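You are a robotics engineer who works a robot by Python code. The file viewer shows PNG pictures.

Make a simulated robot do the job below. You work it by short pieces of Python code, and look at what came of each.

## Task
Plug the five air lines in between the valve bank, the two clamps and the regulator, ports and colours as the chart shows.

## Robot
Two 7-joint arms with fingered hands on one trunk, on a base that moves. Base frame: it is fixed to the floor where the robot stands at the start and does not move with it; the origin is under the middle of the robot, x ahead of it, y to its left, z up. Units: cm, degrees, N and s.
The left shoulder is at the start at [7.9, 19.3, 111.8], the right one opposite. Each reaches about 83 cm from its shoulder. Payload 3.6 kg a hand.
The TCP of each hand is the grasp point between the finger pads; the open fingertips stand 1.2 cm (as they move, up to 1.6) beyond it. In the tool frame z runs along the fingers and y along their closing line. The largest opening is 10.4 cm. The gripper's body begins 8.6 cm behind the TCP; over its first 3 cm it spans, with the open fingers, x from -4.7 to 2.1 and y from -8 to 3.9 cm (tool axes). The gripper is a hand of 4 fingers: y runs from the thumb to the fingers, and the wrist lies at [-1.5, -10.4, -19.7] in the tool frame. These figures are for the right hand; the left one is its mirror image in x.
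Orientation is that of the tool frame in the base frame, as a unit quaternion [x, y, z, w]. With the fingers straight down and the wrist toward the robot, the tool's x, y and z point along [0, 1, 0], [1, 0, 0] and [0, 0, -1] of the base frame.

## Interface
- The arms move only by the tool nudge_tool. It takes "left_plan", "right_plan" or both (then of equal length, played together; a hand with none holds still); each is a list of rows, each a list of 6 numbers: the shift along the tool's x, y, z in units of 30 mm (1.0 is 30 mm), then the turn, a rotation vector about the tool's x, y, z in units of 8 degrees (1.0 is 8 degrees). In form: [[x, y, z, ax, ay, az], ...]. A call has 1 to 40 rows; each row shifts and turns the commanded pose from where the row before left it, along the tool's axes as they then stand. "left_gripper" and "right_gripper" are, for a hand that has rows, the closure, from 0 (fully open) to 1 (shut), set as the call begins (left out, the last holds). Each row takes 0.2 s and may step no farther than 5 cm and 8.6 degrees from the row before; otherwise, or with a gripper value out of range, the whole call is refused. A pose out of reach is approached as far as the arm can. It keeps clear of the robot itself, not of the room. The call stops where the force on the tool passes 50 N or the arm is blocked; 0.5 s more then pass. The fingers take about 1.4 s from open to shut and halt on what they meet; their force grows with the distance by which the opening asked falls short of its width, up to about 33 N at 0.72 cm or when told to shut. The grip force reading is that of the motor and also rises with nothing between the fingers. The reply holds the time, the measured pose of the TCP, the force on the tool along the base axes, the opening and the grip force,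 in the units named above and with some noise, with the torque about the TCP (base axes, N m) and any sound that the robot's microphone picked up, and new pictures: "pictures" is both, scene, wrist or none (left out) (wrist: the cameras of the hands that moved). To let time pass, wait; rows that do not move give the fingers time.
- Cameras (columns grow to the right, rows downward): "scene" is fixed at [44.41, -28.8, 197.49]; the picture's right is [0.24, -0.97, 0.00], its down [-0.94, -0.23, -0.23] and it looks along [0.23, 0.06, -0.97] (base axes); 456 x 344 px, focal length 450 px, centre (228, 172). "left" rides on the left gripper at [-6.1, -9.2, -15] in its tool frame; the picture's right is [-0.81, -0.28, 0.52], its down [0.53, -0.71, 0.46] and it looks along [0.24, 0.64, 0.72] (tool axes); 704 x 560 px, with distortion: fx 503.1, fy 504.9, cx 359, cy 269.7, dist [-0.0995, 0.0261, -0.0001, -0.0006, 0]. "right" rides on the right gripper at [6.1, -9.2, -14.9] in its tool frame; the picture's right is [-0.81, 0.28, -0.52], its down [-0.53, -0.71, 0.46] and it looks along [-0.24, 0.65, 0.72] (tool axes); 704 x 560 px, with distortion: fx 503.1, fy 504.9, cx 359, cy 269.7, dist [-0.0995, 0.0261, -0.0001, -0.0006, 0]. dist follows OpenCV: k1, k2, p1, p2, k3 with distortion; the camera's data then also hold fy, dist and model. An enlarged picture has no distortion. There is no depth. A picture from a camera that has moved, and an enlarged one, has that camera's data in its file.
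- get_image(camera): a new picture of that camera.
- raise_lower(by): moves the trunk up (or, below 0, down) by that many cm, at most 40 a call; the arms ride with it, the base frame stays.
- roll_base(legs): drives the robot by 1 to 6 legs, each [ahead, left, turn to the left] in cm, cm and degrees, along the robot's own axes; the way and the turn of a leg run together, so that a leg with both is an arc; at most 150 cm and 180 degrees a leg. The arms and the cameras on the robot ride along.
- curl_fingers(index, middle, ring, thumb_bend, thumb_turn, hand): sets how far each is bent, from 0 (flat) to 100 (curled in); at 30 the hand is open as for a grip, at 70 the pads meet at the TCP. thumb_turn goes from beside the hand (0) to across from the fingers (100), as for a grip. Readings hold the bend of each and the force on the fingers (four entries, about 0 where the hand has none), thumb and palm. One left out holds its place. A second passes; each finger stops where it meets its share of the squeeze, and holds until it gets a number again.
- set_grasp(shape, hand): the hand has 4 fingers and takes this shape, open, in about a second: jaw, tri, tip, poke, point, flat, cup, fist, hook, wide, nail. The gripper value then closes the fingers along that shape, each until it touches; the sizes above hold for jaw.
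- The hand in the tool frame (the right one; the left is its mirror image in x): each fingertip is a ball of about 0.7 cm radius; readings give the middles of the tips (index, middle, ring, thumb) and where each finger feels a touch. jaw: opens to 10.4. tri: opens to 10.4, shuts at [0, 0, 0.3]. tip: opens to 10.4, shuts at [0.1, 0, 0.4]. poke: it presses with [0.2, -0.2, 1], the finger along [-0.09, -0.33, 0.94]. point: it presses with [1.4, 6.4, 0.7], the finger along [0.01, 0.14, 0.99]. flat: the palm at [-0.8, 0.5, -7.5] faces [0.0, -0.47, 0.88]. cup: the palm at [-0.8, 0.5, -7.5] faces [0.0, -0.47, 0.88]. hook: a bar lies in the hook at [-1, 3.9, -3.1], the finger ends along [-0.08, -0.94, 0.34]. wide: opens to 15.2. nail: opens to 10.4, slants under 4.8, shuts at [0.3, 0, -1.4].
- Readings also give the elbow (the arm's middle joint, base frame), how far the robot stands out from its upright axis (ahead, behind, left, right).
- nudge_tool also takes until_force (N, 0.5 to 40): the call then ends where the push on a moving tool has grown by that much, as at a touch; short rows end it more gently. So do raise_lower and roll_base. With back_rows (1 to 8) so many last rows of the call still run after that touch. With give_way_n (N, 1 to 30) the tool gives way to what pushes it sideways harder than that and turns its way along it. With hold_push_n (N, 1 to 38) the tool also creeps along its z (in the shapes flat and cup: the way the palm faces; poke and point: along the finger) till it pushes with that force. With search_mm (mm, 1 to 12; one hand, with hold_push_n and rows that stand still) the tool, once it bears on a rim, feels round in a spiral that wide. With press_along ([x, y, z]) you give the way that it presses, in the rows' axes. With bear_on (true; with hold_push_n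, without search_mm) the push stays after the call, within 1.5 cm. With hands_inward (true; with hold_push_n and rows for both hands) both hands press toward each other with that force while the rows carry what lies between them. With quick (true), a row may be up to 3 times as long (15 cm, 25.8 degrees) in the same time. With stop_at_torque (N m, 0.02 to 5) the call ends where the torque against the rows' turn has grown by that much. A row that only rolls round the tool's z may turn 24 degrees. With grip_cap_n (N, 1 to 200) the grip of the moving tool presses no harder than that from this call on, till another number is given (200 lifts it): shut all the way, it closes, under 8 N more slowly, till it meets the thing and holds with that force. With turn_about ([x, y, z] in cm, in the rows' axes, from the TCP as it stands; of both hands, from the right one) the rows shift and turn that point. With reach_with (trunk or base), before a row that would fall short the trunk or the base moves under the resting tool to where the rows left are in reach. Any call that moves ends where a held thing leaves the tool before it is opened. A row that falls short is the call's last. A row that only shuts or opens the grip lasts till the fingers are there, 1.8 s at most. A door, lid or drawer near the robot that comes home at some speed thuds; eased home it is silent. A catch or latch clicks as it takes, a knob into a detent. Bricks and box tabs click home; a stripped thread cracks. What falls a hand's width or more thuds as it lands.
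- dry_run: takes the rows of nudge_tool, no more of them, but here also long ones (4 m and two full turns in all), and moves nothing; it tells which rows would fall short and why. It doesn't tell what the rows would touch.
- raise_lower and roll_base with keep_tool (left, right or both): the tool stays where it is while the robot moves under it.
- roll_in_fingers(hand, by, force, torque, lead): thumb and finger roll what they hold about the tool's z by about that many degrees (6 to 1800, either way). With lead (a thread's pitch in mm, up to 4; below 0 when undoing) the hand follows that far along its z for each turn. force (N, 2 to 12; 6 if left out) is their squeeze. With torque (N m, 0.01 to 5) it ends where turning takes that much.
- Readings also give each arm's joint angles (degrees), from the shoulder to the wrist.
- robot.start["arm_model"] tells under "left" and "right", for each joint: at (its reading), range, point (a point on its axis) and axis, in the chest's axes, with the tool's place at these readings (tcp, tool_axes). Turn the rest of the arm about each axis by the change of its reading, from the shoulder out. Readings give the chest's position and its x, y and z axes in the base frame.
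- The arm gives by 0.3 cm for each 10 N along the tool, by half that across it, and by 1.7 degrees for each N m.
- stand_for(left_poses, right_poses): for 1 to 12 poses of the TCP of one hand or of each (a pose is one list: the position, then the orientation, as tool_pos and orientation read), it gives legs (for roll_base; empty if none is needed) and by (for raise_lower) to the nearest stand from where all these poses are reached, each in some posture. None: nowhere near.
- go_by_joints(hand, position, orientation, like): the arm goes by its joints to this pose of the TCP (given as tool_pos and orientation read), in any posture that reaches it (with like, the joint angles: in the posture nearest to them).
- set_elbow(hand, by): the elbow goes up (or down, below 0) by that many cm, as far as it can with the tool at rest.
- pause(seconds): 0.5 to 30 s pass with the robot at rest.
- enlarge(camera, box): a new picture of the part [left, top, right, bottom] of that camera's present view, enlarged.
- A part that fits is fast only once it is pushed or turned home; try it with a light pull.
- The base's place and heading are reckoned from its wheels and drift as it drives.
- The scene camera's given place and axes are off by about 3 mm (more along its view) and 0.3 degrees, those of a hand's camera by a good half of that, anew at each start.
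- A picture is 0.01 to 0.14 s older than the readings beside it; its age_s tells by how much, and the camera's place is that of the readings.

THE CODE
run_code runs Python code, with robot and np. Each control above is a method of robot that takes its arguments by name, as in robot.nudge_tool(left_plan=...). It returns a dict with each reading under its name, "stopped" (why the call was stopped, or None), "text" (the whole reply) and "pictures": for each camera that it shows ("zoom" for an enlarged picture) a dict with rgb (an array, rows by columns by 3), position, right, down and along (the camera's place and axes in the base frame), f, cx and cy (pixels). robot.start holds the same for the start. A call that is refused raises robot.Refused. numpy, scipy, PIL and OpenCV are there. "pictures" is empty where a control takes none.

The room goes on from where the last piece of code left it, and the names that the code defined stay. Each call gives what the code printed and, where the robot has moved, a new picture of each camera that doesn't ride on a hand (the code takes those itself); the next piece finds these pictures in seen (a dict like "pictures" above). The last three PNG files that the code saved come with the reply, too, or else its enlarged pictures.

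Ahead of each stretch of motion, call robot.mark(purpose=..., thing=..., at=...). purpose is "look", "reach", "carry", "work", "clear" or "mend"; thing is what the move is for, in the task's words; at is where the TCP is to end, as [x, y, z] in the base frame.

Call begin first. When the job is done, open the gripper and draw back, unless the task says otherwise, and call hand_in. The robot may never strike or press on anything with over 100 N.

Request:
begin()

```text
The code runs in /workdir/runs/start0.
clock: 0.0
left_tool_pos: [57.48, 7.11, 120.0]
left_orientation: [0.707, 0.707, 0.0, 0.001]
left_contact_force: [0.6, -0.6, -0.2]
left_torque: [-0.02, -0.01, 0.0]
left_opening: 10.38
left_finger_force: 0.0
left_shape: jaw
left_bend: [30.0, 30.0, 30.0, 30.0, 97.0]
left_finger forces: [0.1, 0.0, 0.1, 0.0, 0.1, 0.0]
left_fingertips: [[-0.61, 5.79, 0.26], [1.14, 5.95, 0.38], [2.74, 5.93, 0.06], [-0.03, -5.89, 0.24]]
left_joint angles: [131.7, 17.4, -48.2, 81.6, 56.5, -115.2, 46.9]
left_elbow: [37.39, 26.52, 119.06]
right_tool_pos: [34.84, -39.41, 120.3]
right_orientation: [0.708, 0.707, -0.001, 0.0]
right_contact_force: [0.4, 0.1, 0.4]
right_torque: [0.0, 0.01, 0.0]
right_opening: 10.35
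right_finger_force: 0.2
right_shape: jaw
right_bend: [30.0, 30.0, 30.0, 30.0, 97.0]
right_finger forces: [0.0, 0.1, 0.0, 0.0, 0.0, 0.1]
right_fingertips: [[0.63, 5.81, 0.25], [-1.11, 5.89, 0.41], [-2.73, 5.88, 0.02], [0.02, -5.93, 0.21]]
right_joint angles: [15.4, 94.5, 75.0, 110.1, -79.7, 109.4, -154.0]
right_elbow: [10.07, -50.08, 116.67]
trunk travel left (down, up): [-35.0, 18.6]
robot x, y, heading: [0.18, 0.01, 0.0]
stands out: [65.1, 27.3, 34.2, 56.4]
chest position: [6.26, 0.04, 112.79]
chest axes: [[0.8515, 0.0, -0.5243], [0.0, 1.0, 0.0], [0.5243, 0.0, 0.8515]]
at 0 s; pictures: scene
```

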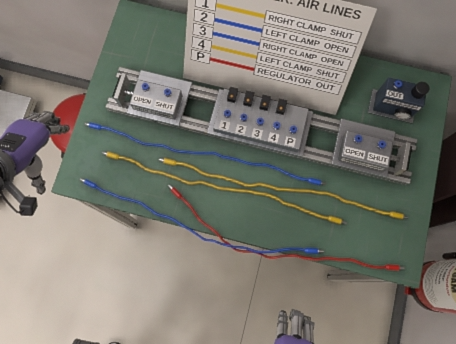

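```python
from PIL import Image
import json
def save(p,name): Image.fromarray(p['rgb']).save(name)
print({k:(v if k!='pictures' else None) for k,v in robot.start.items() if k not in('text',)})
p=robot.start['pictures']['scene']; print({k:v for k,v in p.items() if k!='rgb'})
z=robot.enlarge(camera='scene',box=[170,0,400,120]); save(z['pictures']['zoom'],'a.png'); print({k:v for k,v in z['pictures']['zoom'].items() if k!='rgb'}, z['pictures']['zoom']['rgb'].shape)
z=robot.enlarge(camera='scene',box=[60,50,260,200]); save(z['pictures']['zoom'],'b.png')
z=robot.enlarge(camera='scene',box=[260,60,456,290]); save(z['pictures']['zoom'],'c.png')
```

```text
{'stopped': None, 'clock': 0.0, 'left_tool_pos': [57.48, 7.11, 120.0], 'left_orientation': [0.707, 0.707, 0.0, 0.001], 'left_contact_force': [0.6, -0.6, -0.2], 'left_torque': [-0.02, -0.01, 0.0], 'left_opening': 10.38, 'left_finger_force': 0.0, 'left_shape': 'jaw', 'left_bend': [30.0, 30.0, 30.0, 30.0, 97.0], 'left_finger forces': [0.1, 0.0, 0.1, 0.0, 0.1, 0.0], 'left_fingertips': [[-0.61, 5.79, 0.26], [1.14, 5.95, 0.38], [2.74, 5.93, 0.06], [-0.03, -5.89, 0.24]], 'left_joint angles': [131.7, 17.4, -48.2, 81.6, 56.5, -115.2, 46.9], 'left_elbow': [37.39, 26.52, 119.06], 'right_tool_pos': [34.84, -39.41, 120.3], 'right_orientation': [0.708, 0.707, -0.001, 0.0], 'right_contact_force': [0.4, 0.1, 0.4], 'right_torque': [0.0, 0.01, 0.0], 'right_opening': 10.35, 'right_finger_force': 0.2, 'right_shape': 'jaw', 'right_bend': [30.0, 30.0, 30.0, 30.0, 97.0], 'right_finger forces': [0.0, 0.1, 0.0, 0.0, 0.0, 0.1], 'right_fingertips': [[0.63, 5.81, 0.25], [-1.11, 5.89, 0.41], [-2.73, 5.88, 0.02], [0.02, -5.93, 0.21]], 'right_joint angles': [15.4, 94.5, 75.0, 110.1, -79.7, 109.4, -154.0], 'right_elbow': [10.07, -50.08, 116.67], 'trunk travel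 left (down, up)': [-35.0, 18.6], 'robot x, y, heading': [0.18, 0.01, 0.0], 'stands out': [65.1, 27.3, 34.2, 56.4], 'chest position': [6.26, 0.04, 112.79], 'chest axes': [[0.8515, 0.0, -0.5243], [0.0, 1.0, 0.0], [0.5243, 0.0, 0.8515]], 'pictures': None, 'arm_model': {'left': {'at': [131.7, 17.35, -48.21, 81.61, 56.51, -115.17, 46.87], 'range': [[-66.0, 170.0], [-23.0, 147.0], [-147.0, 147.0], [2.0, 144.0], [-164.0, 164.0], [-115.0, 115.0], [-172.0, 172.0]], 'point': [[2.0, 12.46, 0.0], [2.0, 19.26, 0.0], [8.67, 22.05, 5.94], [23.42, 26.49, 21.69], [24.03, 21.57, 29.99], [20.69, 8.63, 44.31], [25.81, 8.63, 42.31]], 'axis': [[0.0, -1.0, 0.0], [-0.6653, 0.0, 0.7466], [-0.7126, -0.2983, -0.635], [0.6444, -0.6361, -0.4244], [0.1704, 0.6605, -0.7312], [-0.266, -0.6837, -0.6795], [-0.9312, 0.0, 0.3646]], 'slides': [False, False, False, False, False, False, False], 'tcp': [39.93, 7.13, 32.99], 'tool_axes': [[0.0, 1.0, 0.0], [0.8516, 0.0001, 0.5243], [0.5243, 0.0, -0.8516]]}, 'right': {'at': [15.42, 94.53, 75.04, 110.08, -79.69, 109.38, -154.05], 'range': [[-66.0, 170.0], [-23.0, 147.0], [-147.0, 147.0], [2.0, 144.0], [-164.0, 164.0], [-115.0, 115.0], [-172.0, 172.0]], 'point': [[2.0, -12.46, 0.0], [2.0, -19.26, 0.0], [1.8, -28.59, 0.71], [1.32, -50.14, 5.28], [1.26, -48.98, 14.88], [1.27, -40.88, 32.71], [6.4, -40.89, 30.71]], 'axis': [[0.0, -1.0, 0.0], [-0.964, 0.0, -0.2659], [-0.021, -0.9969, 0.0761], [-0.9998, 0.0204, -0.0088], [0.0005, 0.4138, 0.9104], [-0.1572, 0.8991, -0.4086], [0.9315, -0.0025, -0.3638]], 'slides': [False, False, False, False, False, False, False], 'tcp': [20.52, -39.43, 21.4], 'tool_axes': [[0.0023, 1.0, -0.0011], [0.8511, -0.0014, 0.525], [0.525, -0.0021, -0.8511]]}}}
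{'position': array([ 44.41, -28.8 , 197.49]), 'right': array([ 0.2374, -0.9714,  0.    ]), 'down': array([-0.9445, -0.2308, -0.2338]), 'along': array([ 0.2271,  0.0555, -0.9723]), 'f': 450.3, 'cx': 228.0, 'cy': 172.0, 'age_s': 0.128}
{'position': array([ 44.41, -28.8 , 197.49]), 'right': array([ 0.2374, -0.9714,  0.    ]), 'down': array([-0.9445, -0.2308, -0.2338]), 'along': array([ 0.2271,  0.0555, -0.9723]), 'f': 892.8, 'cx': 115.0, 'cy': 341.0, 'age_s': 0.128} (344, 456, 3)
at 0 s; pictures: a.png, b.png, c.png
```

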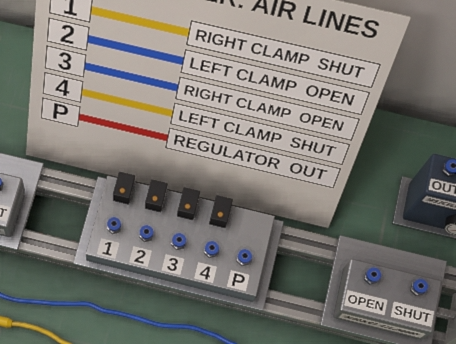

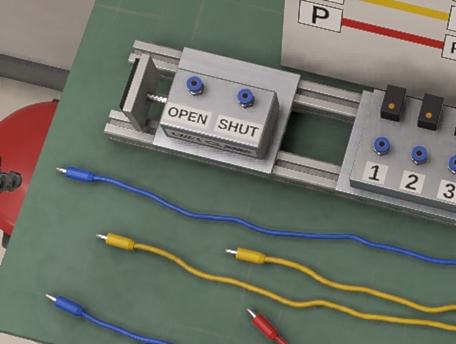

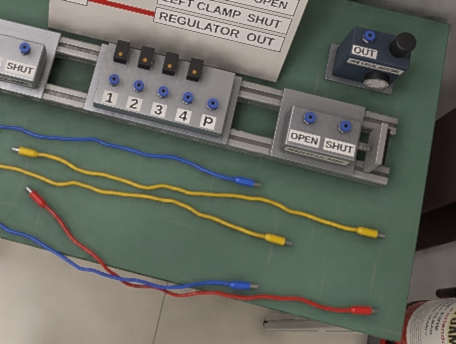

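```python
for c in('left','right'):
    z=robot.get_image(camera=c); p=z['pictures'][c]; save(p,c+'.png'); print({k:v for k,v in p.items() if k!='rgb'})
z=robot.enlarge(camera='scene',box=[180,0,280,40]); save(z['pictures']['zoom'],'c.png')
```

```text
{'position': array([ 48.24,   1.18, 134.96]), 'right': array([-0.2749, -0.8102, -0.5178]), 'down': array([-0.7133,  0.5329, -0.4552]), 'along': array([ 0.6447,  0.2442, -0.7244]), 'f': 503.1, 'cx': 359.0, 'cy': 269.7, 'fy': 504.9, 'dist': array([-0.0995,  0.0261, -0.0001, -0.0006,  0.    ]), 'model': 'radial', 'age_s': 0.131}
{'position': array([ 25.73, -33.33, 135.01]), 'right': array([ 0.2737, -0.8096,  0.5192]), 'down': array([-0.7133, -0.533 , -0.455 ]), 'along': array([ 0.6452, -0.2459, -0.7234]), 'f': 503.1, 'cx': 359.0, 'cy': 269.7, 'fy': 504.9, 'dist': array([-0.0995,  0.0261, -0.0001, -0.0006,  0.    ]), 'model': 'radial', 'age_s': 0.12}
at 0 s; pictures: left.png, right.png, c.png
```

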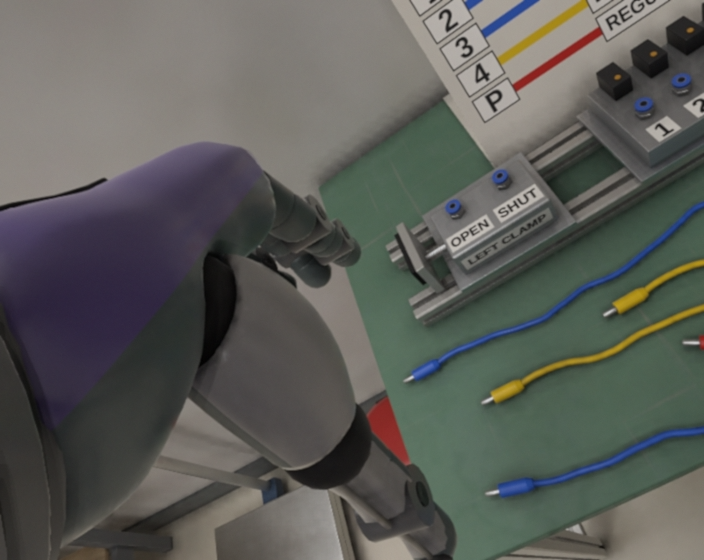

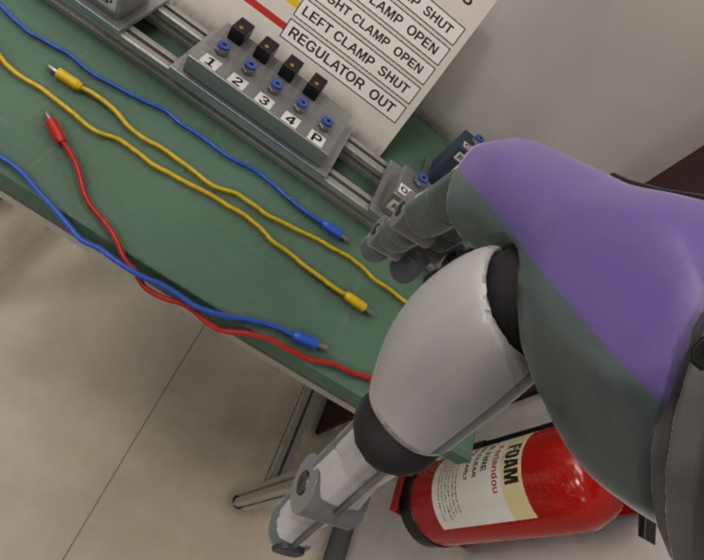

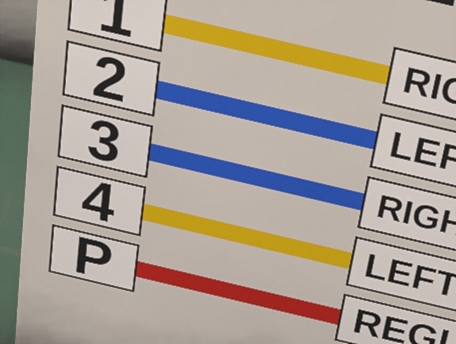

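```python
import cv2
def zoom(cam,box):
    return robot.enlarge(camera=cam,box=box)['pictures']['zoom']
def ray(p,u,v):
    if 'dist' in p and p.get('dist') is not None:
        K=np.array([[p['f'],0,p['cx']],[0,p.get('fy',p['f']),p['cy']],[0,0,1]])
        x,y=cv2.undistortPoints(np.array([[[u,v]]],float),K,np.array(p['dist'],float))[0,0]
    else:
        x=(u-p['cx'])/p['f']; y=(v-p['cy'])/p.get('fy',p['f'])
    d=np.array(p['along'])+x*np.array(p['right'])+y*np.array(p['down'])
    return np.array(p['position'],float),d/np.linalg.norm(d)
def onz(p,u,v,z):
    o,d=ray(p,u,v); return o+d*(z-o[2])/d[2]
def proj(p,X):
    d=np.array(X,float)-np.array(p['position']); zz=d@p['along']
    x=d@p['right']/zz; y=d@p['down']/zz
    if 'dist' in p and p.get('dist') is not None:
        k1,k2,p1,p2,k3=p['dist']; r2=x*x+y*y; s=1+k1*r2+k2*r2*r2+k3*r2**3
        x,y=x*s+2*p1*x*y+p2*(r2+2*x*x), y*s+p1*(r2+2*y*y)+2*p2*x*y
    return np.array([p['cx']+p['f']*x,p['cy']+p.get('fy',p['f'])*y])
def tri(*rays):
    A=np.zeros((3,3));b=np.zeros(3)
    for o,d in rays:
        M=np.eye(3)-np.outer(d,d);A+=M;b+=M@o
    X=np.linalg.solve(A,b)
    return X,[round(float(np.linalg.norm(np.cross(X-o,d))),3) for o,d in rays]
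Z={}
Z['s_bank']=zoom('scene',[215,85,311,157]); save(Z['s_bank'],'a.png')
Z['r_bank']=zoom('right',[195,20,355,160]); save(Z['r_bank'],'b.png')
Z['l_bank']=zoom('left',[590,30,704,150]); save(Z['l_bank'],'c.png')
for k in Z: print(k,Z[k]['rgb'].shape,{kk:v for kk,v in Z[k].items() if kk!='rgb'})
```

```text
s_bank (344, 456, 3) {'position': array([ 44.41, -28.8 , 197.49]), 'right': array([ 0.2374, -0.9714,  0.    ]), 'down': array([-0.9445, -0.2308, -0.2338]), 'along': array([ 0.2271,  0.0555, -0.9723]), 'f': 2139.0, 'cx': 61.8, 'cy': 414.2, 'age_s': 0.128}
r_bank (563, 704, 3) {'position': array([ 25.73, -33.33, 135.01]), 'right': array([ 0.2737, -0.8096,  0.5192]), 'down': array([-0.7133, -0.533 , -0.455 ]), 'along': array([ 0.6452, -0.2459, -0.7234]), 'f': 1919.8, 'cx': 682.9, 'cy': 982.0, 'age_s': 0.12}
l_bank (563, 704, 3) {'position': array([ 48.24,   1.18, 134.96]), 'right': array([-0.2749, -0.8102, -0.5178]), 'down': array([-0.7133,  0.5329, -0.4552]), 'along': array([ 0.6447,  0.2442, -0.7244]), 'f': 2138.6, 'cx': -936.0, 'cy': 1083.7, 'age_s': 0.131}
at 0 s; pictures: a.png, b.png, c.png
```

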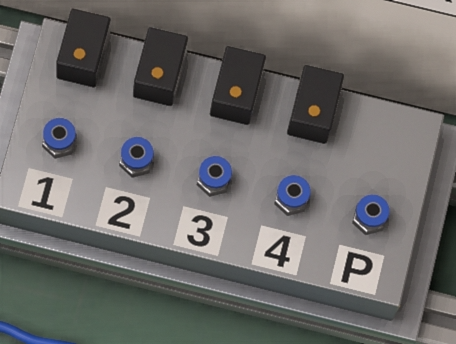

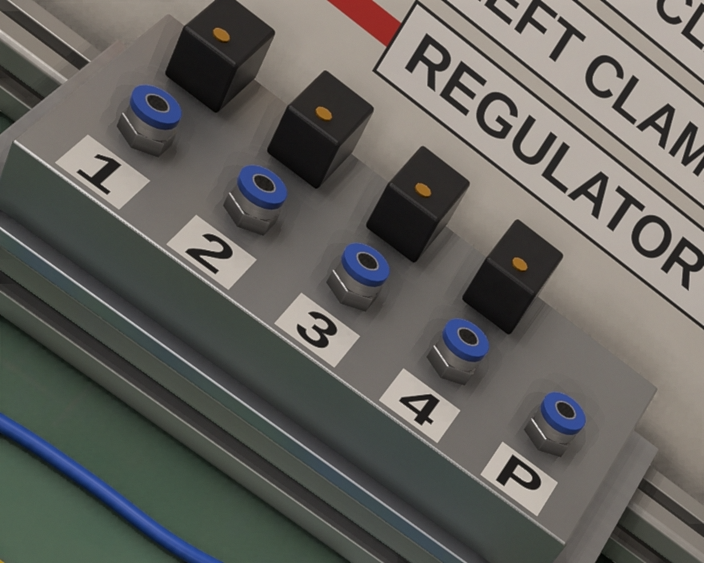

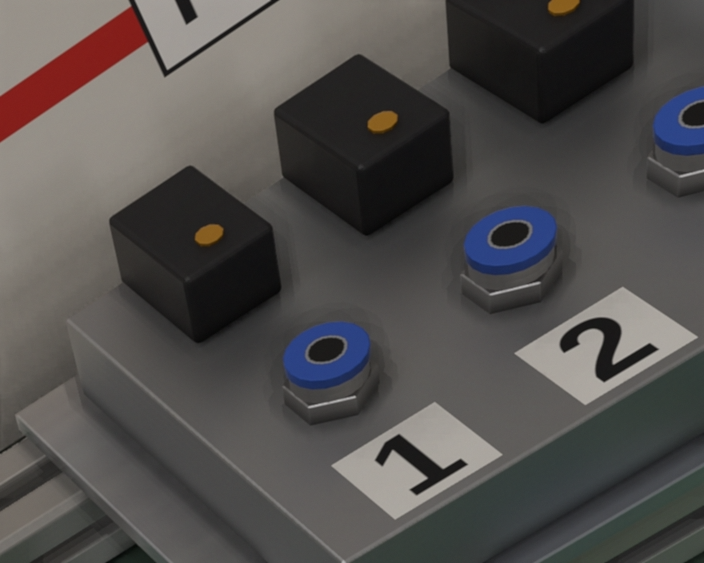

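```python
s=[(59.5,132.5),(137.3,152),(215.5,171.5),(294,190.5),(372.8,209.7)]
r=[(156.5,103),(263,183),(366.5,261),(467.5,337),(565,409.5)]
l=[(326,349),(510,234)]
for i in range(5):
    rs=[ray(Z['s_bank'],*s[i]),ray(Z['r_bank'],*r[i])]
    print(i,tri(*rs))
    if i<2: print('  sl',tri(rs[0],ray(Z['l_bank'],*l[i])),'lr',tri(rs[1],ray(Z['l_bank'],*l[i])),'all',tri(*rs,ray(Z['l_bank'],*l[i])))
print('led',tri(ray(Z['s_bank'],79.5,53.5),ray(Z['r_bank'],221.5,35),ray(Z['l_bank'],209,235)))
print('corner',tri(ray(Z['s_bank'],399,304),ray(Z['r_bank'],565,541)))
Z['s_L']=zoom('scene',[105,62,201,134]); save(Z['s_L'],'a.png')
Z['l_L']=zoom('left',[420,150,570,270]); save(Z['l_L'],'b.png')
Z['s_R']=zoom('scene',[325,70,445,185]); save(Z['s_R'],'c.png')
```

```text
0 (array([ 83.53026934, -19.12905797,  92.6324386 ]), [0.012, 0.012])
  sl (array([ 83.59093323, -19.09568155,  92.49516124]), [0.014, 0.014]) lr (array([ 83.62061166, -19.09986948,  92.52767129]), [0.036, 0.036]) all (array([ 83.57961707, -19.10119566,  92.55252664]), [0.022, 0.043, 0.036])
1 (array([ 83.43846769, -23.31040136,  92.64669951]), [0.011, 0.011])
  sl (array([ 83.4837959 , -23.29227516,  92.52409209]), [0.002, 0.002]) lr (array([ 83.49145945, -23.29462141,  92.56831957]), [0.036, 0.036]) all (array([ 83.47194909, -23.2934304 ,  92.58014981]), [0.01, 0.04, 0.034])
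2 (array([ 83.35933004, -27.49454523,  92.64260679]), [0.012, 0.012])
3 (array([ 83.32250489, -31.68366405,  92.60978489]), [0.027, 0.027])
4 (array([ 83.25669588, -35.85253485,  92.63101231]), [0.024, 0.024])
led (array([ 87.77892506, -19.17278094,  93.39675997]), [0.037, 0.069, 0.044])
corner (array([ 79.08060383, -38.29411048,  91.18655209]), [0.002, 0.002])
at 0 s; pictures: a.png, b.png, c.png
```

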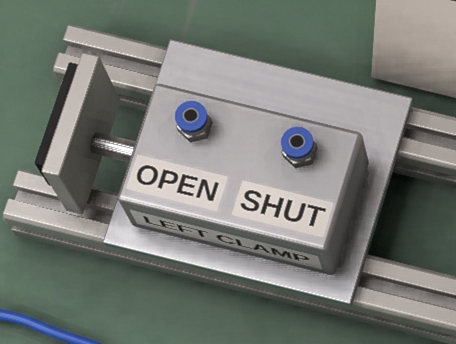

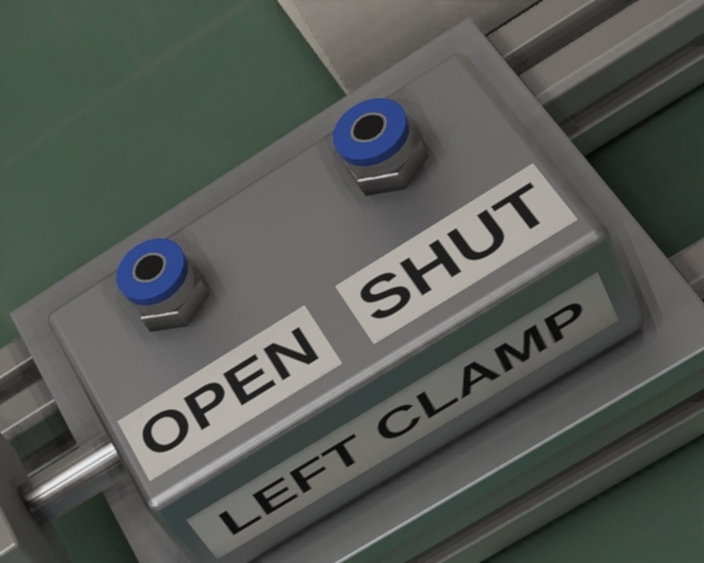

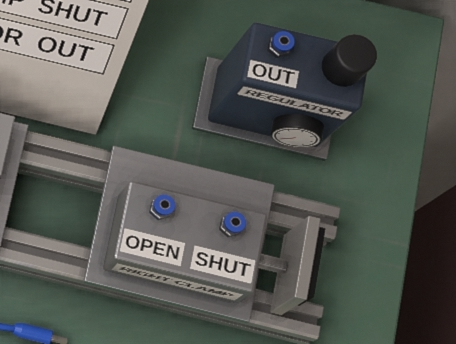

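```python
print('LO',tri(ray(Z['s_L'],191,115),ray(Z['l_L'],149.5,268)))
print('LS',tri(ray(Z['s_L'],297,141.5),ray(Z['l_L'],368.5,127)))
Z['s_RC']=zoom('scene',[335,115,411,172]); save(Z['s_RC'],'a.png')
Z['s_RG']=zoom('scene',[365,68,441,125]); save(Z['s_RG'],'b.png')
Z['r_R']=zoom('right',[380,120,500,216]); save(Z['r_R'],'c.png')
```

```text
LO (array([85.23023572,  2.45601277, 93.57027871]), [0.104, 0.104])
LS (array([85.07972616, -3.37617305, 93.64779131]), [0.089, 0.089])
at 0 s; pictures: a.png, b.png, c.png
```

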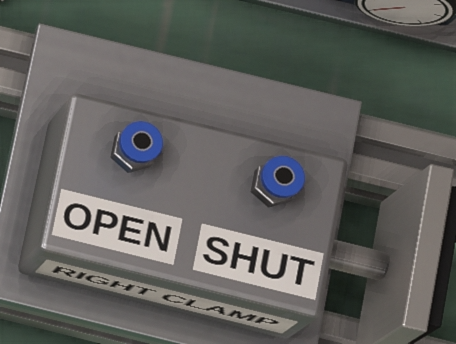

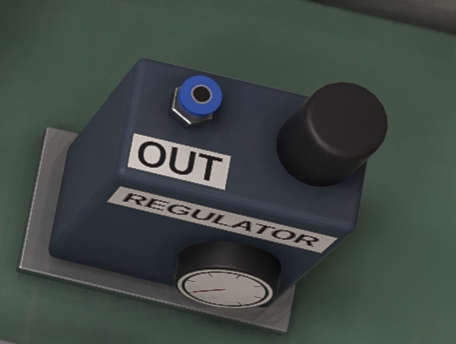

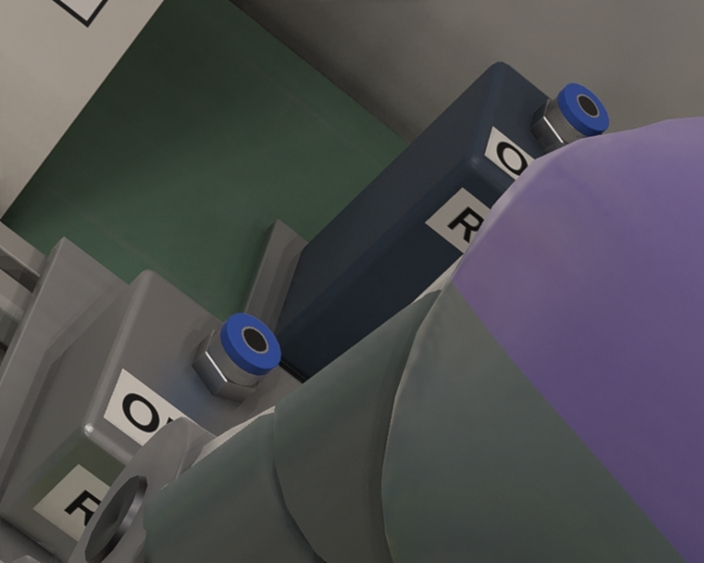

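```python
RO=tri(ray(Z['s_RC'],142,141),ray(Z['r_R'],255,340));print('RO',RO)
print('RS',onz(Z['s_RC'],283.3,175.5,RO[0][2]))
print('REG',tri(ray(Z['s_RG'],202,93.5),ray(Z['r_R'],588,105)))
print('reg base',tri(ray(Z['s_RG'],47,127),ray(Z['r_R'],277,220)))
Z['s_p1']=zoom('scene',[72,115,188,202]); save(Z['s_p1'],'a.png')
Z['l_p1']=zoom('left',[395,340,575,520]); save(Z['l_p1'],'b.png')
Z['l_p2']=zoom('left',[587,270,704,364]); save(Z['l_p2'],'c.png')
```

```text
RO (array([ 84.23031571, -51.54376717,  93.7668645 ]), [0.027, 0.027])
RS [ 84.148862   -57.26706237  93.7668645 ]
REG (array([ 99.42215275, -58.07494801,  96.14634505]), [0.035, 0.035])
reg base (array([102.06981595, -54.73988546,  85.2841215 ]), [0.05, 0.05])
at 0 s; pictures: a.png, b.png, c.png
```

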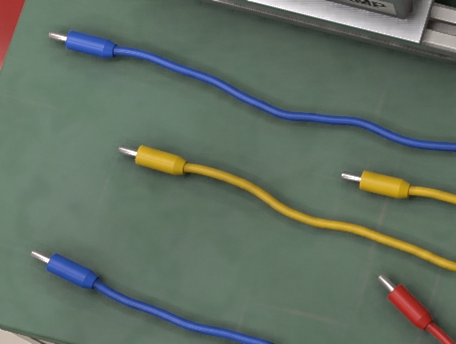

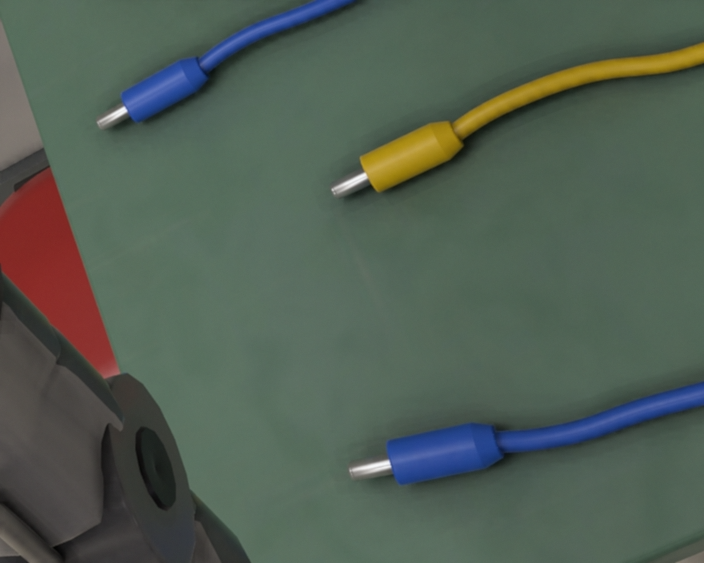

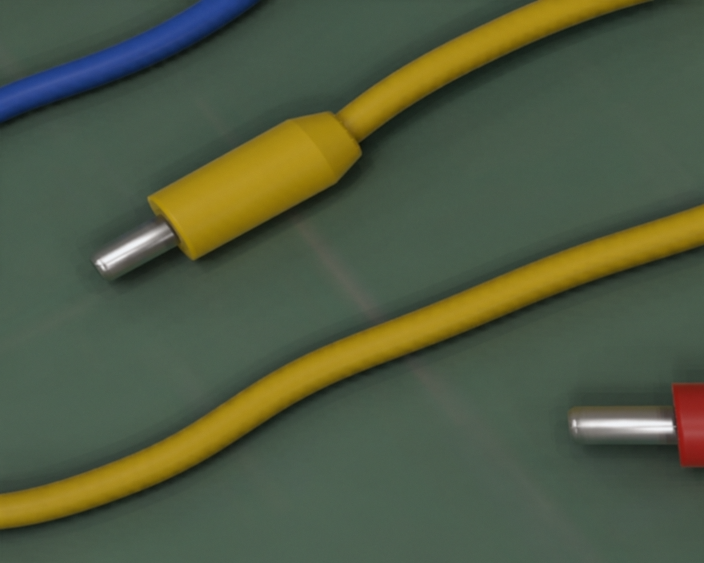

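```python
np.set_printoptions(precision=2,suppress=True,linewidth=160)
for n,(st,sb,lt,lb,k) in dict(B1=((49,35.5),(114,50.5),(99,125),(203,66),'l_p1'),Y1=((119,150),(185,167.5),(333,192),(457,131),'l_p1'),B2=((32.5,254),(95.5,283),(350,473),(499,442),'l_p1'),Y2=((342,176),(409,190),(100,268),(348,128),'l_p2')).items():
    a=tri(ray(Z['s_p1'],*st),ray(Z[k],*lt)); b=tri(ray(Z['s_p1'],*sb),ray(Z[k],*lb))
    print(n,a,b,np.linalg.norm(a[0]-b[0]))
print('R',tri(ray(Z['s_p1'],380.5,277),ray(Z['l_p2'],570,425)))
Z['s_p2']=zoom('scene',[290,165,415,280]); save(Z['s_p2'],'a.png')
Z['r_p2']=zoom('right',[270,205,400,365]); save(Z['r_p2'],'b.png')
Z['s_x']=zoom('scene',[160,180,300,285]); save(Z['s_x'],'c.png')
```

```text
B1 (array([74.41, 17.56, 85.2 ]), [0.147, 0.147]) (array([74.45, 12.99, 85.1 ]), [0.09, 0.09]) 4.578033752176599
Y1 (array([68.03, 10.74, 84.67]), [0.109, 0.109]) (array([67.87,  6.06, 84.77]), [0.051, 0.051]) 4.684829720785031
B2 (array([60.12, 14.54, 83.47]), [0.101, 0.101]) (array([59.15,  9.81, 83.53]), [0.004, 0.004]) 4.8226151777119
Y2 (array([69.71, -4.23, 84.93]), [0.022, 0.022]) (array([69.73, -8.84, 85.19]), [0.039, 0.039]) 4.6214391628667135
R (array([63.77, -8.48, 84.71]), [0.017, 0.017])
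at 0 s; pictures: a.png, b.png, c.png
```

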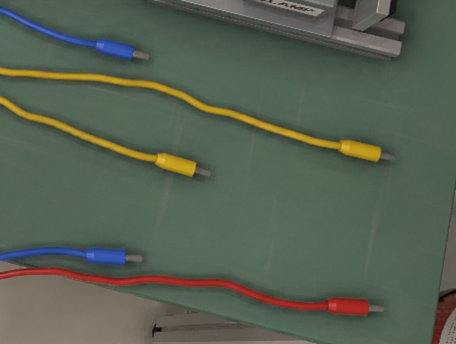

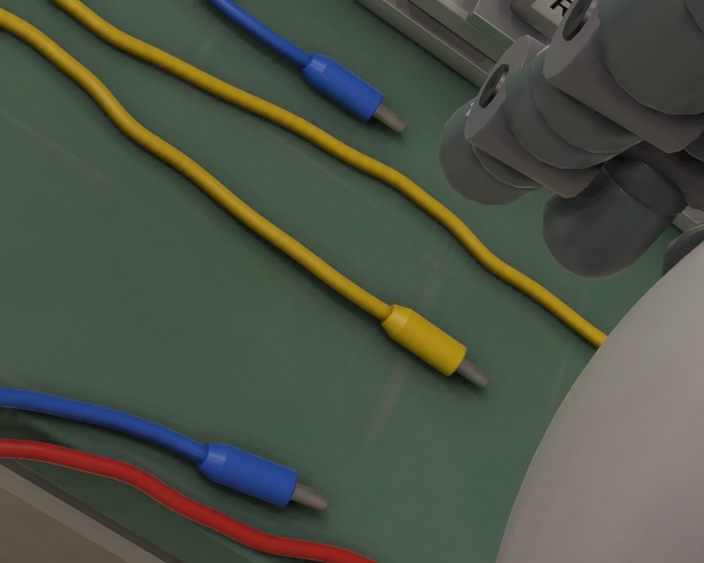

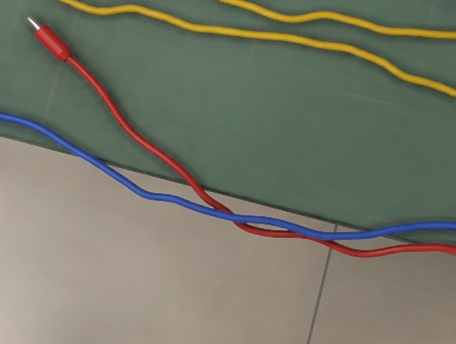

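```python
for n,(st,sb,lt,lb) in dict(B1=((150,57),(98,46),(404,128),(307,61)),Y1=((211,173.5),(157,159),(487,382),(386,312.5)),B2=((142.5,259),(86,255),(326,503),(203,455))).items():
    a=tri(ray(Z['s_p2'],*st),ray(Z['r_p2'],*lt)); b=tri(ray(Z['s_p2'],*sb),ray(Z['r_p2'],*lb))
    print(n,a,b,np.linalg.norm(a[0]-b[0]))
S0=robot.start['pictures']['scene']
for uv in [(119,0),(53,192),(419,288),(452,75)]: print(onz(S0,*uv,84.7))
Z['s_c']=zoom('scene',[40,150,140,225]); save(Z['s_c'],'a.png')
Z['s_h']=zoom('scene',[0,110,76,220]); save(Z['s_h'],'b.png')
Z['s_ch']=zoom('scene',[170,0,390,130]); save(Z['s_ch'],'c.png')
```

```text
B1 (array([ 73.49, -47.46,  85.33]), [0.023, 0.023]) (array([ 73.31, -42.83,  85.6 ]), [0.131, 0.131]) 4.640596793899251
Y1 (array([ 64.93, -54.28,  85.32]), [0.006, 0.006]) (array([ 65.05, -49.6 ,  85.41]), [0.072, 0.072]) 4.685714625846214
B2 (array([ 56.64, -50.  ,  85.53]), [0.026, 0.026]) (array([ 55.87, -45.45,  85.42]), [0.029, 0.029]) 4.6172954800169705
[112.16  19.59  84.7 ]
[55.07 19.72 84.7 ]
[ 53.64 -74.24  84.7 ]
[111.53 -75.04  84.7 ]
at 0 s; pictures: a.png, b.png, c.png
```

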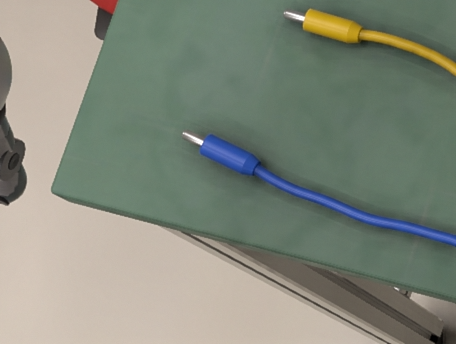

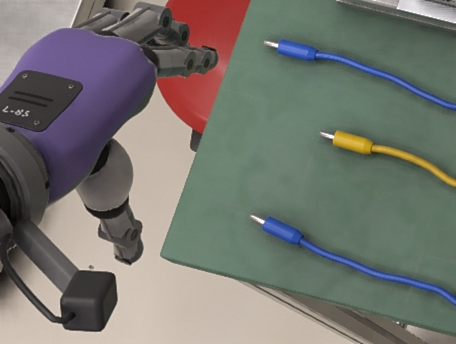

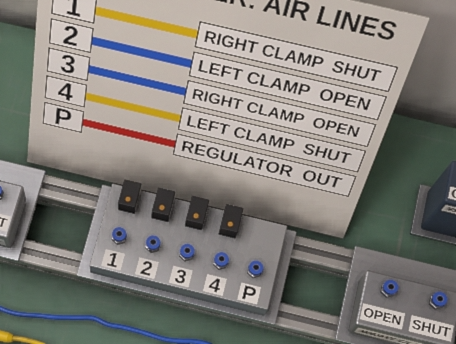

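```python
from scipy.spatial.transform import Rotation as Rot, Slerp
from scipy.optimize import least_squares
DOWN=np.array([0,0,-1.])
def unit(v): v=np.array(v,float); return v/np.linalg.norm(v)
SG={'left':1,'right':-1}
def R_pick(hand,a,th):
    a=unit([a[0],a[1],0]); t=np.radians(th)
    z=np.cos(t)*DOWN+np.sin(t)*a; x=SG[hand]*(np.cos(t)*a-np.sin(t)*DOWN)
    return np.column_stack([x,np.cross(z,x),z])
def R_ins(hand,h,th):
    # h: degrees the fingers point inward from +x
    t=np.radians(th); hh=np.radians(-SG[hand]*h); hv=np.array([np.cos(hh),np.sin(hh),0])
    z=np.sin(t)*DOWN+np.cos(t)*hv; x=SG[hand]*(np.cos(t)*DOWN-np.sin(t)*hv)
    return np.column_stack([x,np.cross(z,x),z])
def pose(p,R): return [float(x) for x in p]+[float(x) for x in Rot.from_matrix(R).as_quat()]
PORT={'1':[83.56,-19.11,92.6],'2':[83.47,-23.30,92.6],'3':[83.39,-27.49,92.6],'4':[83.32,-31.68,92.6],'P':[83.25,-35.86,92.6],
 'LO':[85.2,2.44,93.65],'LS':[85.08,-3.37,93.65],'RO':[84.23,-51.54,93.7],'RS':[84.15,-57.3,93.7],'REG':[99.42,-58.07,96.15]}
PORT={k:np.array(v) for k,v in PORT.items()}
ZP=85.4
PL={}
for n,(t,b) in dict(B1=((49,35.5),(114,50.5)),Y1=((119,150),(185,167.5)),B2=((32.5,254),(95.5,283)),Y2=((342,176),(409,190)),R=((380.5,277),(428,325))).items():
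    PL[n,'left']=(onz(Z['s_p1'],*t,ZP),onz(Z['s_p1'],*b,ZP))
for n,(t,b) in dict(B1=((150,57),(98,46)),Y1=((211,173.5),(157,159)),B2=((142.5,259),(86,255)),Y2=((395,158),(339,147)),R=((384,309),(328,305))).items():
    PL[n,'right']=(onz(Z['s_p2'],*t,ZP),onz(Z['s_p2'],*b,ZP))
for k,(t,b) in PL.items(): print(k,t,b,round(np.linalg.norm(t-b),2),round(np.degrees(np.arctan2(*(t-b)[[1,0]])),1))
print('chart bottom',onz(Z['s_ch'],27,161,84.7),onz(Z['s_ch'],343,236,84.7))
th=15
Lp=[pose((PL[n,'left'][0]+PL[n,'left'][1])/2,R_pick('left',PL[n,'left'][0]-PL[n,'left'][1],th)) for n in('B1','Y1','Y2','B2','R')]
Rp=[pose((PL[n,'right'][0]+PL[n,'right'][1])/2,R_pick('right',PL[n,'right'][0]-PL[n,'right'][1],th)) for n in('B1','Y1','Y2','B2','R')]
Li=[pose(PORT[k]+[0,0,2],R_ins('left',h,th)) for k,h in(('1',10),('3',10),('P',10),('LO',45),('LS',30))]
Ri=[pose(PORT[k]+[0,0,2],R_ins('right',h,th)) for k,h in(('2',10),('4',10),('RO',30),('RS',45),('REG',10))]
r=robot.stand_for(left_poses=Lp+Li,right_poses=Rp+Ri); print(r['text'])
```

```text
('B1', 'left') [74.3  17.33 85.4 ] [74.32 12.79 85.4 ] 4.54 90.3
('Y1', 'left') [67.81 10.39 85.4 ] [67.7   5.82 85.4 ] 4.57 88.6
('B2', 'left') [59.77 13.73 85.4 ] [58.91  9.18 85.4 ] 4.63 79.3
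('Y2', 'left') [69.59 -4.34 85.4 ] [69.71 -8.86 85.4 ] 4.52 91.6
('R', 'left') [63.67 -8.6  85.4 ] [ 61.35 -12.41  85.4 ] 4.45 58.7
('B1', 'right') [ 73.47 -47.47  85.4 ] [ 73.36 -42.99  85.4 ] 4.49 -88.6
('Y1', 'right') [ 64.92 -54.27  85.4 ] [ 65.04 -49.67  85.4 ] 4.6 -91.6
('B2', 'right') [ 56.65 -50.05  85.4 ] [ 55.87 -45.48  85.4 ] 4.64 -80.3
('Y2', 'right') [ 69.85 -68.97  85.4 ] [ 69.65 -64.28  85.4 ] 4.69 -87.6
('R', 'right') [ 57.37 -69.91  85.4 ] [ 56.61 -65.43  85.4 ] 4.54 -80.3
chart bottom [93.42 -4.27 84.7 ] [ 92.98 -46.35  84.7 ]
legs: [[15.0, -22.5, 0.0]]
by: -30.0
at 0 s; pictures: scene
```

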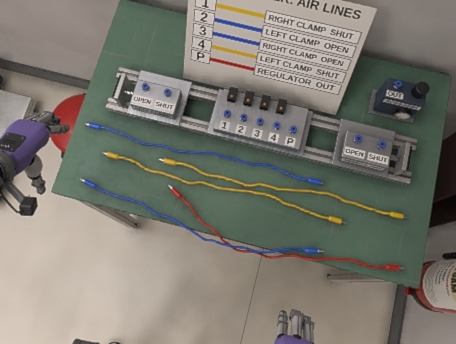

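```python
AM=robot.start['arm_model']
def fk(hand,q,ch):
    m=AM[hand]; R=np.eye(3); t=np.zeros(3); pts=[]
    for i in range(7):
        p=np.array(m['point'][i]); ax=unit(m['axis'][i])
        pts.append(R@p+t)
        Ri=Rot.from_rotvec(ax*np.radians(q[i]-m['at'][i])).as_matrix()
        t=t+R@(p-Ri@p); R=R@Ri
    P=R@np.array(m['tcp'])+t; T=R@np.array(m['tool_axes']).T
    c,C=ch
    return c+C@P,C@T,[c+C@x for x in pts]
def chest(r): return np.array(r['chest position']),np.array(r['chest axes']).T
CH0=chest(robot.start)
for h in('left','right'):
    p,R,pts=fk(h,AM[h]['at'],CH0); print(p,R.ravel(),np.array(pts))
def ik(hand,p,R,ch,q0,w=0.002):
    lo,hi=np.array(AM[hand]['range']).T; mid=(lo+hi)/2; half=(hi-lo)/2
    def f(q):
        P,T,_=fk(hand,q,ch)
        return np.r_[P-p,20*Rot.from_matrix(T@R.T).as_rotvec(),0.3*((q-mid)/half)**3]
    s=least_squares(f,np.clip(q0,lo+.1,hi-.1),bounds=(lo,hi),max_nfev=60)
    P,T,pts=fk(hand,s.x,ch)
    return s.x,np.linalg.norm(P-p),np.degrees(np.linalg.norm(Rot.from_matrix(T@R.T).as_rotvec())),pts
def PR(ps): return np.array(ps[:3]),Rot.from_quat(ps[3:]).as_matrix()
rng=np.random.default_rng(0)
def ikall(hand,p,R,ch,n=12):
    lo,hi=np.array(AM[hand]['range']).T; out=[]
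    for i in range(n):
        q,e,a,pts=ik(hand,p,R,ch,lo+(hi-lo)*rng.random(7))
        if e<.3 and a<1 and not any(np.abs(q-o[0]).max()<15 for o in out): out.append((q,pts[3]))
    return out
ch=(CH0[0]+[22,-25,0],CH0[1])
for hand,ps in(('left',Lp[0]),('left',Li[1]),('right',Rp[0]),('right',Ri[2])):
    print(hand,np.array(ps))
    for q,e in ikall(hand,*PR(ps),ch): print('   ',q.round(),e.round())
```

```text
[ 57.56   7.17 119.95] [ 0.  1. -0.  1.  0.  0.  0. -0. -1.] [[  7.96  12.5  111.74]
 [  7.96  19.3  111.74]
 [ 16.76  22.09 113.3 ]
 [ 37.57  26.53 118.98]
 [ 42.45  21.61 125.73]
 [ 47.11   8.67 139.67]
 [ 50.42   8.67 135.28]]
[ 34.95 -39.39 120.25] [ 0.  1.  0.  1. -0. -0. -0.  0. -1.] [[  7.96 -12.42 111.74]
 [  7.96 -19.22 111.74]
 [  8.16 -28.55 112.45]
 [ 10.15 -50.1  116.59]
 [ 15.13 -48.94 124.8 ]
 [ 24.49 -40.84 139.98]
 [ 27.81 -40.85 135.58]]
left [74.31 15.06 85.4   0.7   0.7   0.09 -0.09]
    [ 138.  -19.  121.  112.  -49.  -54. -118.] [ 59. -14. 119.]
    [-16. 111.  25. 112.  50. -45.  57.] [ 41.  23. 118.]
    [  50.   28.   13.  112. -161.   95.  169.] [41. 10. 87.]
    [ -12.  115.   18.  112. -131.   42. -119.] [ 42.  22. 120.]
    [ 102.   79.  -80.  112. -133.   60. -140.] [ 38.  24. 109.]
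    [ 65.  74. -37. 112.  45. -68.  32.] [ 38.  24. 104.]
left [ 83.39 -27.49  94.6    0.07   0.79  -0.05   0.61]
    [ 131.   -5. -126.   94.   38. -106. -145.] [ 61. -11. 115.]
    [ 61. -10. -47.  94. -59. -90. 140.] [ 47. -13.  86.]
    [ 61. -10. -47.  94. 121.  90. -40.] [ 47. -13.  86.]
right [ 73.41 -45.23  85.4    0.69   0.71  -0.09   0.09]
    [107.  54. -87. 123.  39. -86.  65.] [ 50. -68. 107.]
    [-38. 133.  52. 123.  46. -69.  84.] [ 52. -65. 118.]
right [ 84.23 -51.54  95.7    0.77   0.21   0.59  -0.16]
    [ 45.  44. -16. 119.  -3. -53. 131.] [ 38. -65.  90.]
at 0 s; pictures: none, as the robot has not moved
```

```python
QP=np.array([65,60,-37,112,45,-68,45.]); QI=np.array([55,20,-30,100,-30,-70,130.])
def show(dx,dy,dz=0,th=15):
    ch=(CH0[0]+[dx,dy,dz],CH0[1]); print('base',dx,dy,dz)
    for hand in('left','right'):
        for n in('B1','Y2','B2','R'):
            t,b=PL[n,hand]; q,e,a,pts=ik(hand,(t+b)/2,R_pick(hand,t-b,th),ch,QP)
            print('  ',hand,n,q.round(),round(e,1),round(a,1),pts[3].round())
    for hand,k,h in(('left','1',10),('left','3',0),('left','P',0),('left','P',70),('left','LO',45),('left','LS',10),('right','2',0),('right','2',70),('right','4',0),('right','RO',10),('right','RS',45),('right','REG',10),('right','REG',30)):
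        q,e,a,pts=ik(hand,PORT[k]+[0,0,2],R_ins(hand,h,th),ch,QI)
        print('  ',hand,k,h,q.round(),round(e,1),round(a,1),pts[3].round())
show(18,-27); show(24,-27)
```

```text
base 18 -27 0
   left B1 [ 86.  72. -59. 100.  49. -62.  29.] 0.0 0.0 [ 37.  21. 106.]
   left Y2 [109.  53. -89. 122.  39. -87.  68.] 0.0 0.0 [ 47.  15. 107.]
   left B2 [ 61. 102. -51. 133.  43. -44.  44.] 0.0 0.0 [ 25.  23. 116.]
   left R [ 93.  63. -75. 139.  38. -75.  42.] 0.0 0.0 [ 41.  19. 104.]
   right B1 [109.  47. -87. 114.  40. -84.  63.] 0.0 0.0 [ 49. -67. 107.]
   right Y2 [ 80.  79. -56. 113.  47. -62.  34.] 0.0 0.0 [ 33. -76. 107.]
   right B2 [ 88.  64. -71. 144.  38. -93.  60.] 2.1 5.3 [ 40. -73. 104.]
   right R [ 69. 108. -63. 134.  42. -39.  44.] 0.0 0.0 [ 23. -77. 118.]
   left 1 10 [ 59.  -1. -34. 100. -51. -79. 134.] 0.0 0.0 [ 42. -10.  85.]
   left 3 0 [ 70. -13. -45.  78. -59. -94. 148.] 0.0 0.0 [ 46. -17.  90.]
   left P 0 [  81.  -23.  -56.   56.  -50. -100.  161.] 0.0 0.0 [ 48. -22.  95.]
   left P 70 [ 69.  12. -40.  94.  14. -39. 100.] 0.0 0.0 [46. -3. 88.]
   left LO 45 [ 51.  31.   3.  99.  39. -41.  75.] 0.0 0.0 [38.  8. 88.]
   left LS 10 [ 54.   8. -11. 108. -35. -65. 119.] 0.0 0.0 [40. -4. 84.]
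   right 2 0 [ 74. -16. -49.  71. -57. -97. 153.] 0.0 0.0 [ 47. -35.  91.]
   right 2 70 [ 66.  17. -34.  98.  23. -38.  92.] 0.0 0.0 [ 45. -54.  88.]
   right 4 0 [ 65.  -8. -39.  88. -60. -90. 142.] 0.0 0.0 [ 45. -40.  87.]
   right RO 10 [ 52.   9. -10. 110. -34. -64. 118.] 0.0 0.0 [ 40. -50.  84.]
   right RS 45 [ 49.  32.   5. 101.  41. -41.  74.] 0.0 0.0 [ 37. -63.  87.]
   right REG 10 [ 79.   8.  -3.  65. -32. -44. 118.] 0.0 0.0 [ 51. -50.  93.]
   right REG 30 [ 79.  19.  -5.  65.  10. -34.  88.] 0.0 0.0 [ 50. -56.  94.]
base 24 -27 0
   left B1 [ 64.  81. -41. 114.  47. -62.  34.] 0.0 0.0 [ 37.  23. 107.]
   left Y2 [110.  57. -92. 135.  38. -92.  76.] 0.0 0.0 [ 51.  17. 108.]
   left B2 [ 72. 112. -69. 142.  34. -39.  51.] 0.0 0.0 [ 27.  22. 120.]
   left R [ 85.  64. -67. 144.  41. -79.  41.] 2.0 4.8 [ 46.  19. 103.]
   right B1 [110.  52. -91. 127.  39. -89.  71.] 0.0 0.0 [ 53. -69. 107.]
   right Y2 [ 10.  88.   9. 125.  45. -59.  41.] 0.0 0.0 [ 34. -77. 110.]
   right B2 [  84.   61.  -65.  144.   46. -101.   59.] 5.1 14.1 [ 47. -72. 102.]
   right R [ 76. 118. -76. 142.  33. -33.  49.] 0.0 0.0 [ 24. -75. 121.]
   left 1 10 [ 50.  -1. -35. 113. -56. -82. 129.] 0.0 0.0 [ 44. -10.  83.]
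   left 3 0 [ 60. -14. -46.  92. -67. -97. 142.] 0.0 0.0 [ 48. -17.  86.]
   left P 0 [  69.  -23.  -55.   73.  -63. -104.  152.] 0.0 0.0 [ 50. -22.  91.]
   left P 70 [ 60.  13. -39. 109.   8. -46. 101.] 0.0 0.0 [49. -3. 86.]
   left LO 45 [ 39.  31.  10. 113.  39. -44.  77.] 0.0 0.0 [38.  9. 86.]
   left LS 10 [ 45.   8. -11. 121. -35. -68. 116.] 0.0 0.0 [42. -4. 82.]
   right 2 0 [  63.  -17.  -49.   85.  -66. -100.  145.] 0.0 0.0 [ 49. -35.  88.]
   right 2 70 [ 56.  18. -31. 112.  18. -44.  93.] 0.0 0.0 [ 47. -54.  85.]
   right 4 0 [ 55.  -9. -41. 101. -67. -92. 137.] 0.0 0.0 [ 46. -39.  85.]
   right RO 10 [ 43.   9.  -9. 123. -34. -68. 115.] 0.0 0.0 [ 41. -51.  82.]
   right RS 45 [ 37.  32.  13. 114.  41. -44.  76.] 0.0 0.0 [ 37. -63.  86.]
   right REG 10 [ 68.  10.  -3.  86. -26. -53. 113.] 0.0 0.0 [ 53. -52.  89.]
   right REG 30 [ 67.  21.  -0.  85.  10. -43.  89.] 0.0 0.0 [ 51. -57.  90.]
at 0 s; pictures: none, as the robot has not moved
```

```python
LAST={}
def brief(r,hands=('left','right')):
    LAST.update({k:v for k,v in r.items() if k not in('pictures','text')})
    print('stopped:',r['stopped'],'t',r.get('clock'),{k:v for k,v in r.items() if 'sound' in k or 'heard' in k})
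    for h in hands:
        if h+'_tool_pos' in r: print(' ',h,r[h+'_tool_pos'],r[h+'_orientation'],'F',r[h+'_contact_force'],'T',r[h+'_torque'],'open',r[h+'_opening'],'grip',r[h+'_finger_force'],'q',r[h+'_joint angles'],'elb',r[h+'_elbow'])
robot.mark(purpose='reach',thing='the blue air line nearest the valve bank',at=[74.3,15,90])
r=robot.raise_lower(by=9); print(r['text']); brief(r)
```

```text
clock: 1.7
left_tool_pos: [57.49, 7.12, 128.94]
left_orientation: [0.707, 0.707, 0.0, 0.0]
left_contact_force: [-0.2, -1.0, 1.1]
left_torque: [0.01, 0.04, -0.03]
left_opening: 10.38
left_finger_force: 0.1
left_shape: jaw
left_bend: [30.0, 30.0, 30.0, 30.0, 97.0]
left_finger forces: [0.0, 0.0, 0.1, 0.0, 0.0, 0.0]
left_fingertips: [[-0.61, 5.79, 0.26], [1.14, 5.95, 0.38], [2.74, 5.93, 0.06], [-0.03, -5.89, 0.24]]
left_joint angles: [122.2, 14.2, -44.2, 77.1, 50.2, -115.1, 41.9]
left_elbow: [36.29, 24.92, 127.2]
right_tool_pos: [34.98, -39.46, 129.19]
right_orientation: [0.707, 0.707, -0.002, 0.0]
right_contact_force: [-0.2, 0.4, -0.9]
right_torque: [0.01, 0.01, 0.0]
right_opening: 10.35
right_finger_force: 0.0
right_shape: jaw
right_bend: [30.0, 30.0, 30.0, 30.0, 97.0]
right_finger forces: [0.0, 0.1, 0.0, 0.1, 0.1, 0.1]
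right_fingertips: [[0.63, 5.81, 0.25], [-1.11, 5.89, 0.41], [-2.73, 5.88, 0.02], [0.02, -5.93, 0.21]]
right_joint angles: [36.7, 98.5, 39.6, 108.5, -77.9, 101.5, -155.8]
right_elbow: [7.03, -49.68, 127.6]
trunk travel left (down, up): [-44.0, 9.6]
robot x, y, heading: [0.19, 0.01, 0.0]
stands out: [65.1, 26.0, 32.6, 56.5]
chest position: [4.33, -0.03, 121.83]
chest axes: [[0.9111, 0.0, -0.4122], [0.0, 1.0, 0.0], [0.4122, 0.0, 0.9111]]
stopped: None t 1.7 {}
  left [57.49, 7.12, 128.94] [0.707, 0.707, 0.0, 0.0] F [-0.2, -1.0, 1.1] T [0.01, 0.04, -0.03] open 10.38 grip 0.1 q [122.2, 14.2, -44.2, 77.1, 50.2, -115.1, 41.9] elb [36.29, 24.92, 127.2]
  right [34.98, -39.46, 129.19] [0.707, 0.707, -0.002, 0.0] F [-0.2, 0.4, -0.9] T [0.01, 0.01, 0.0] open 10.35 grip 0.0 q [36.7, 98.5, 39.6, 108.5, -77.9, 101.5, -155.8] elb [7.03, -49.68, 127.6]
at 2 s; pictures: scene
```

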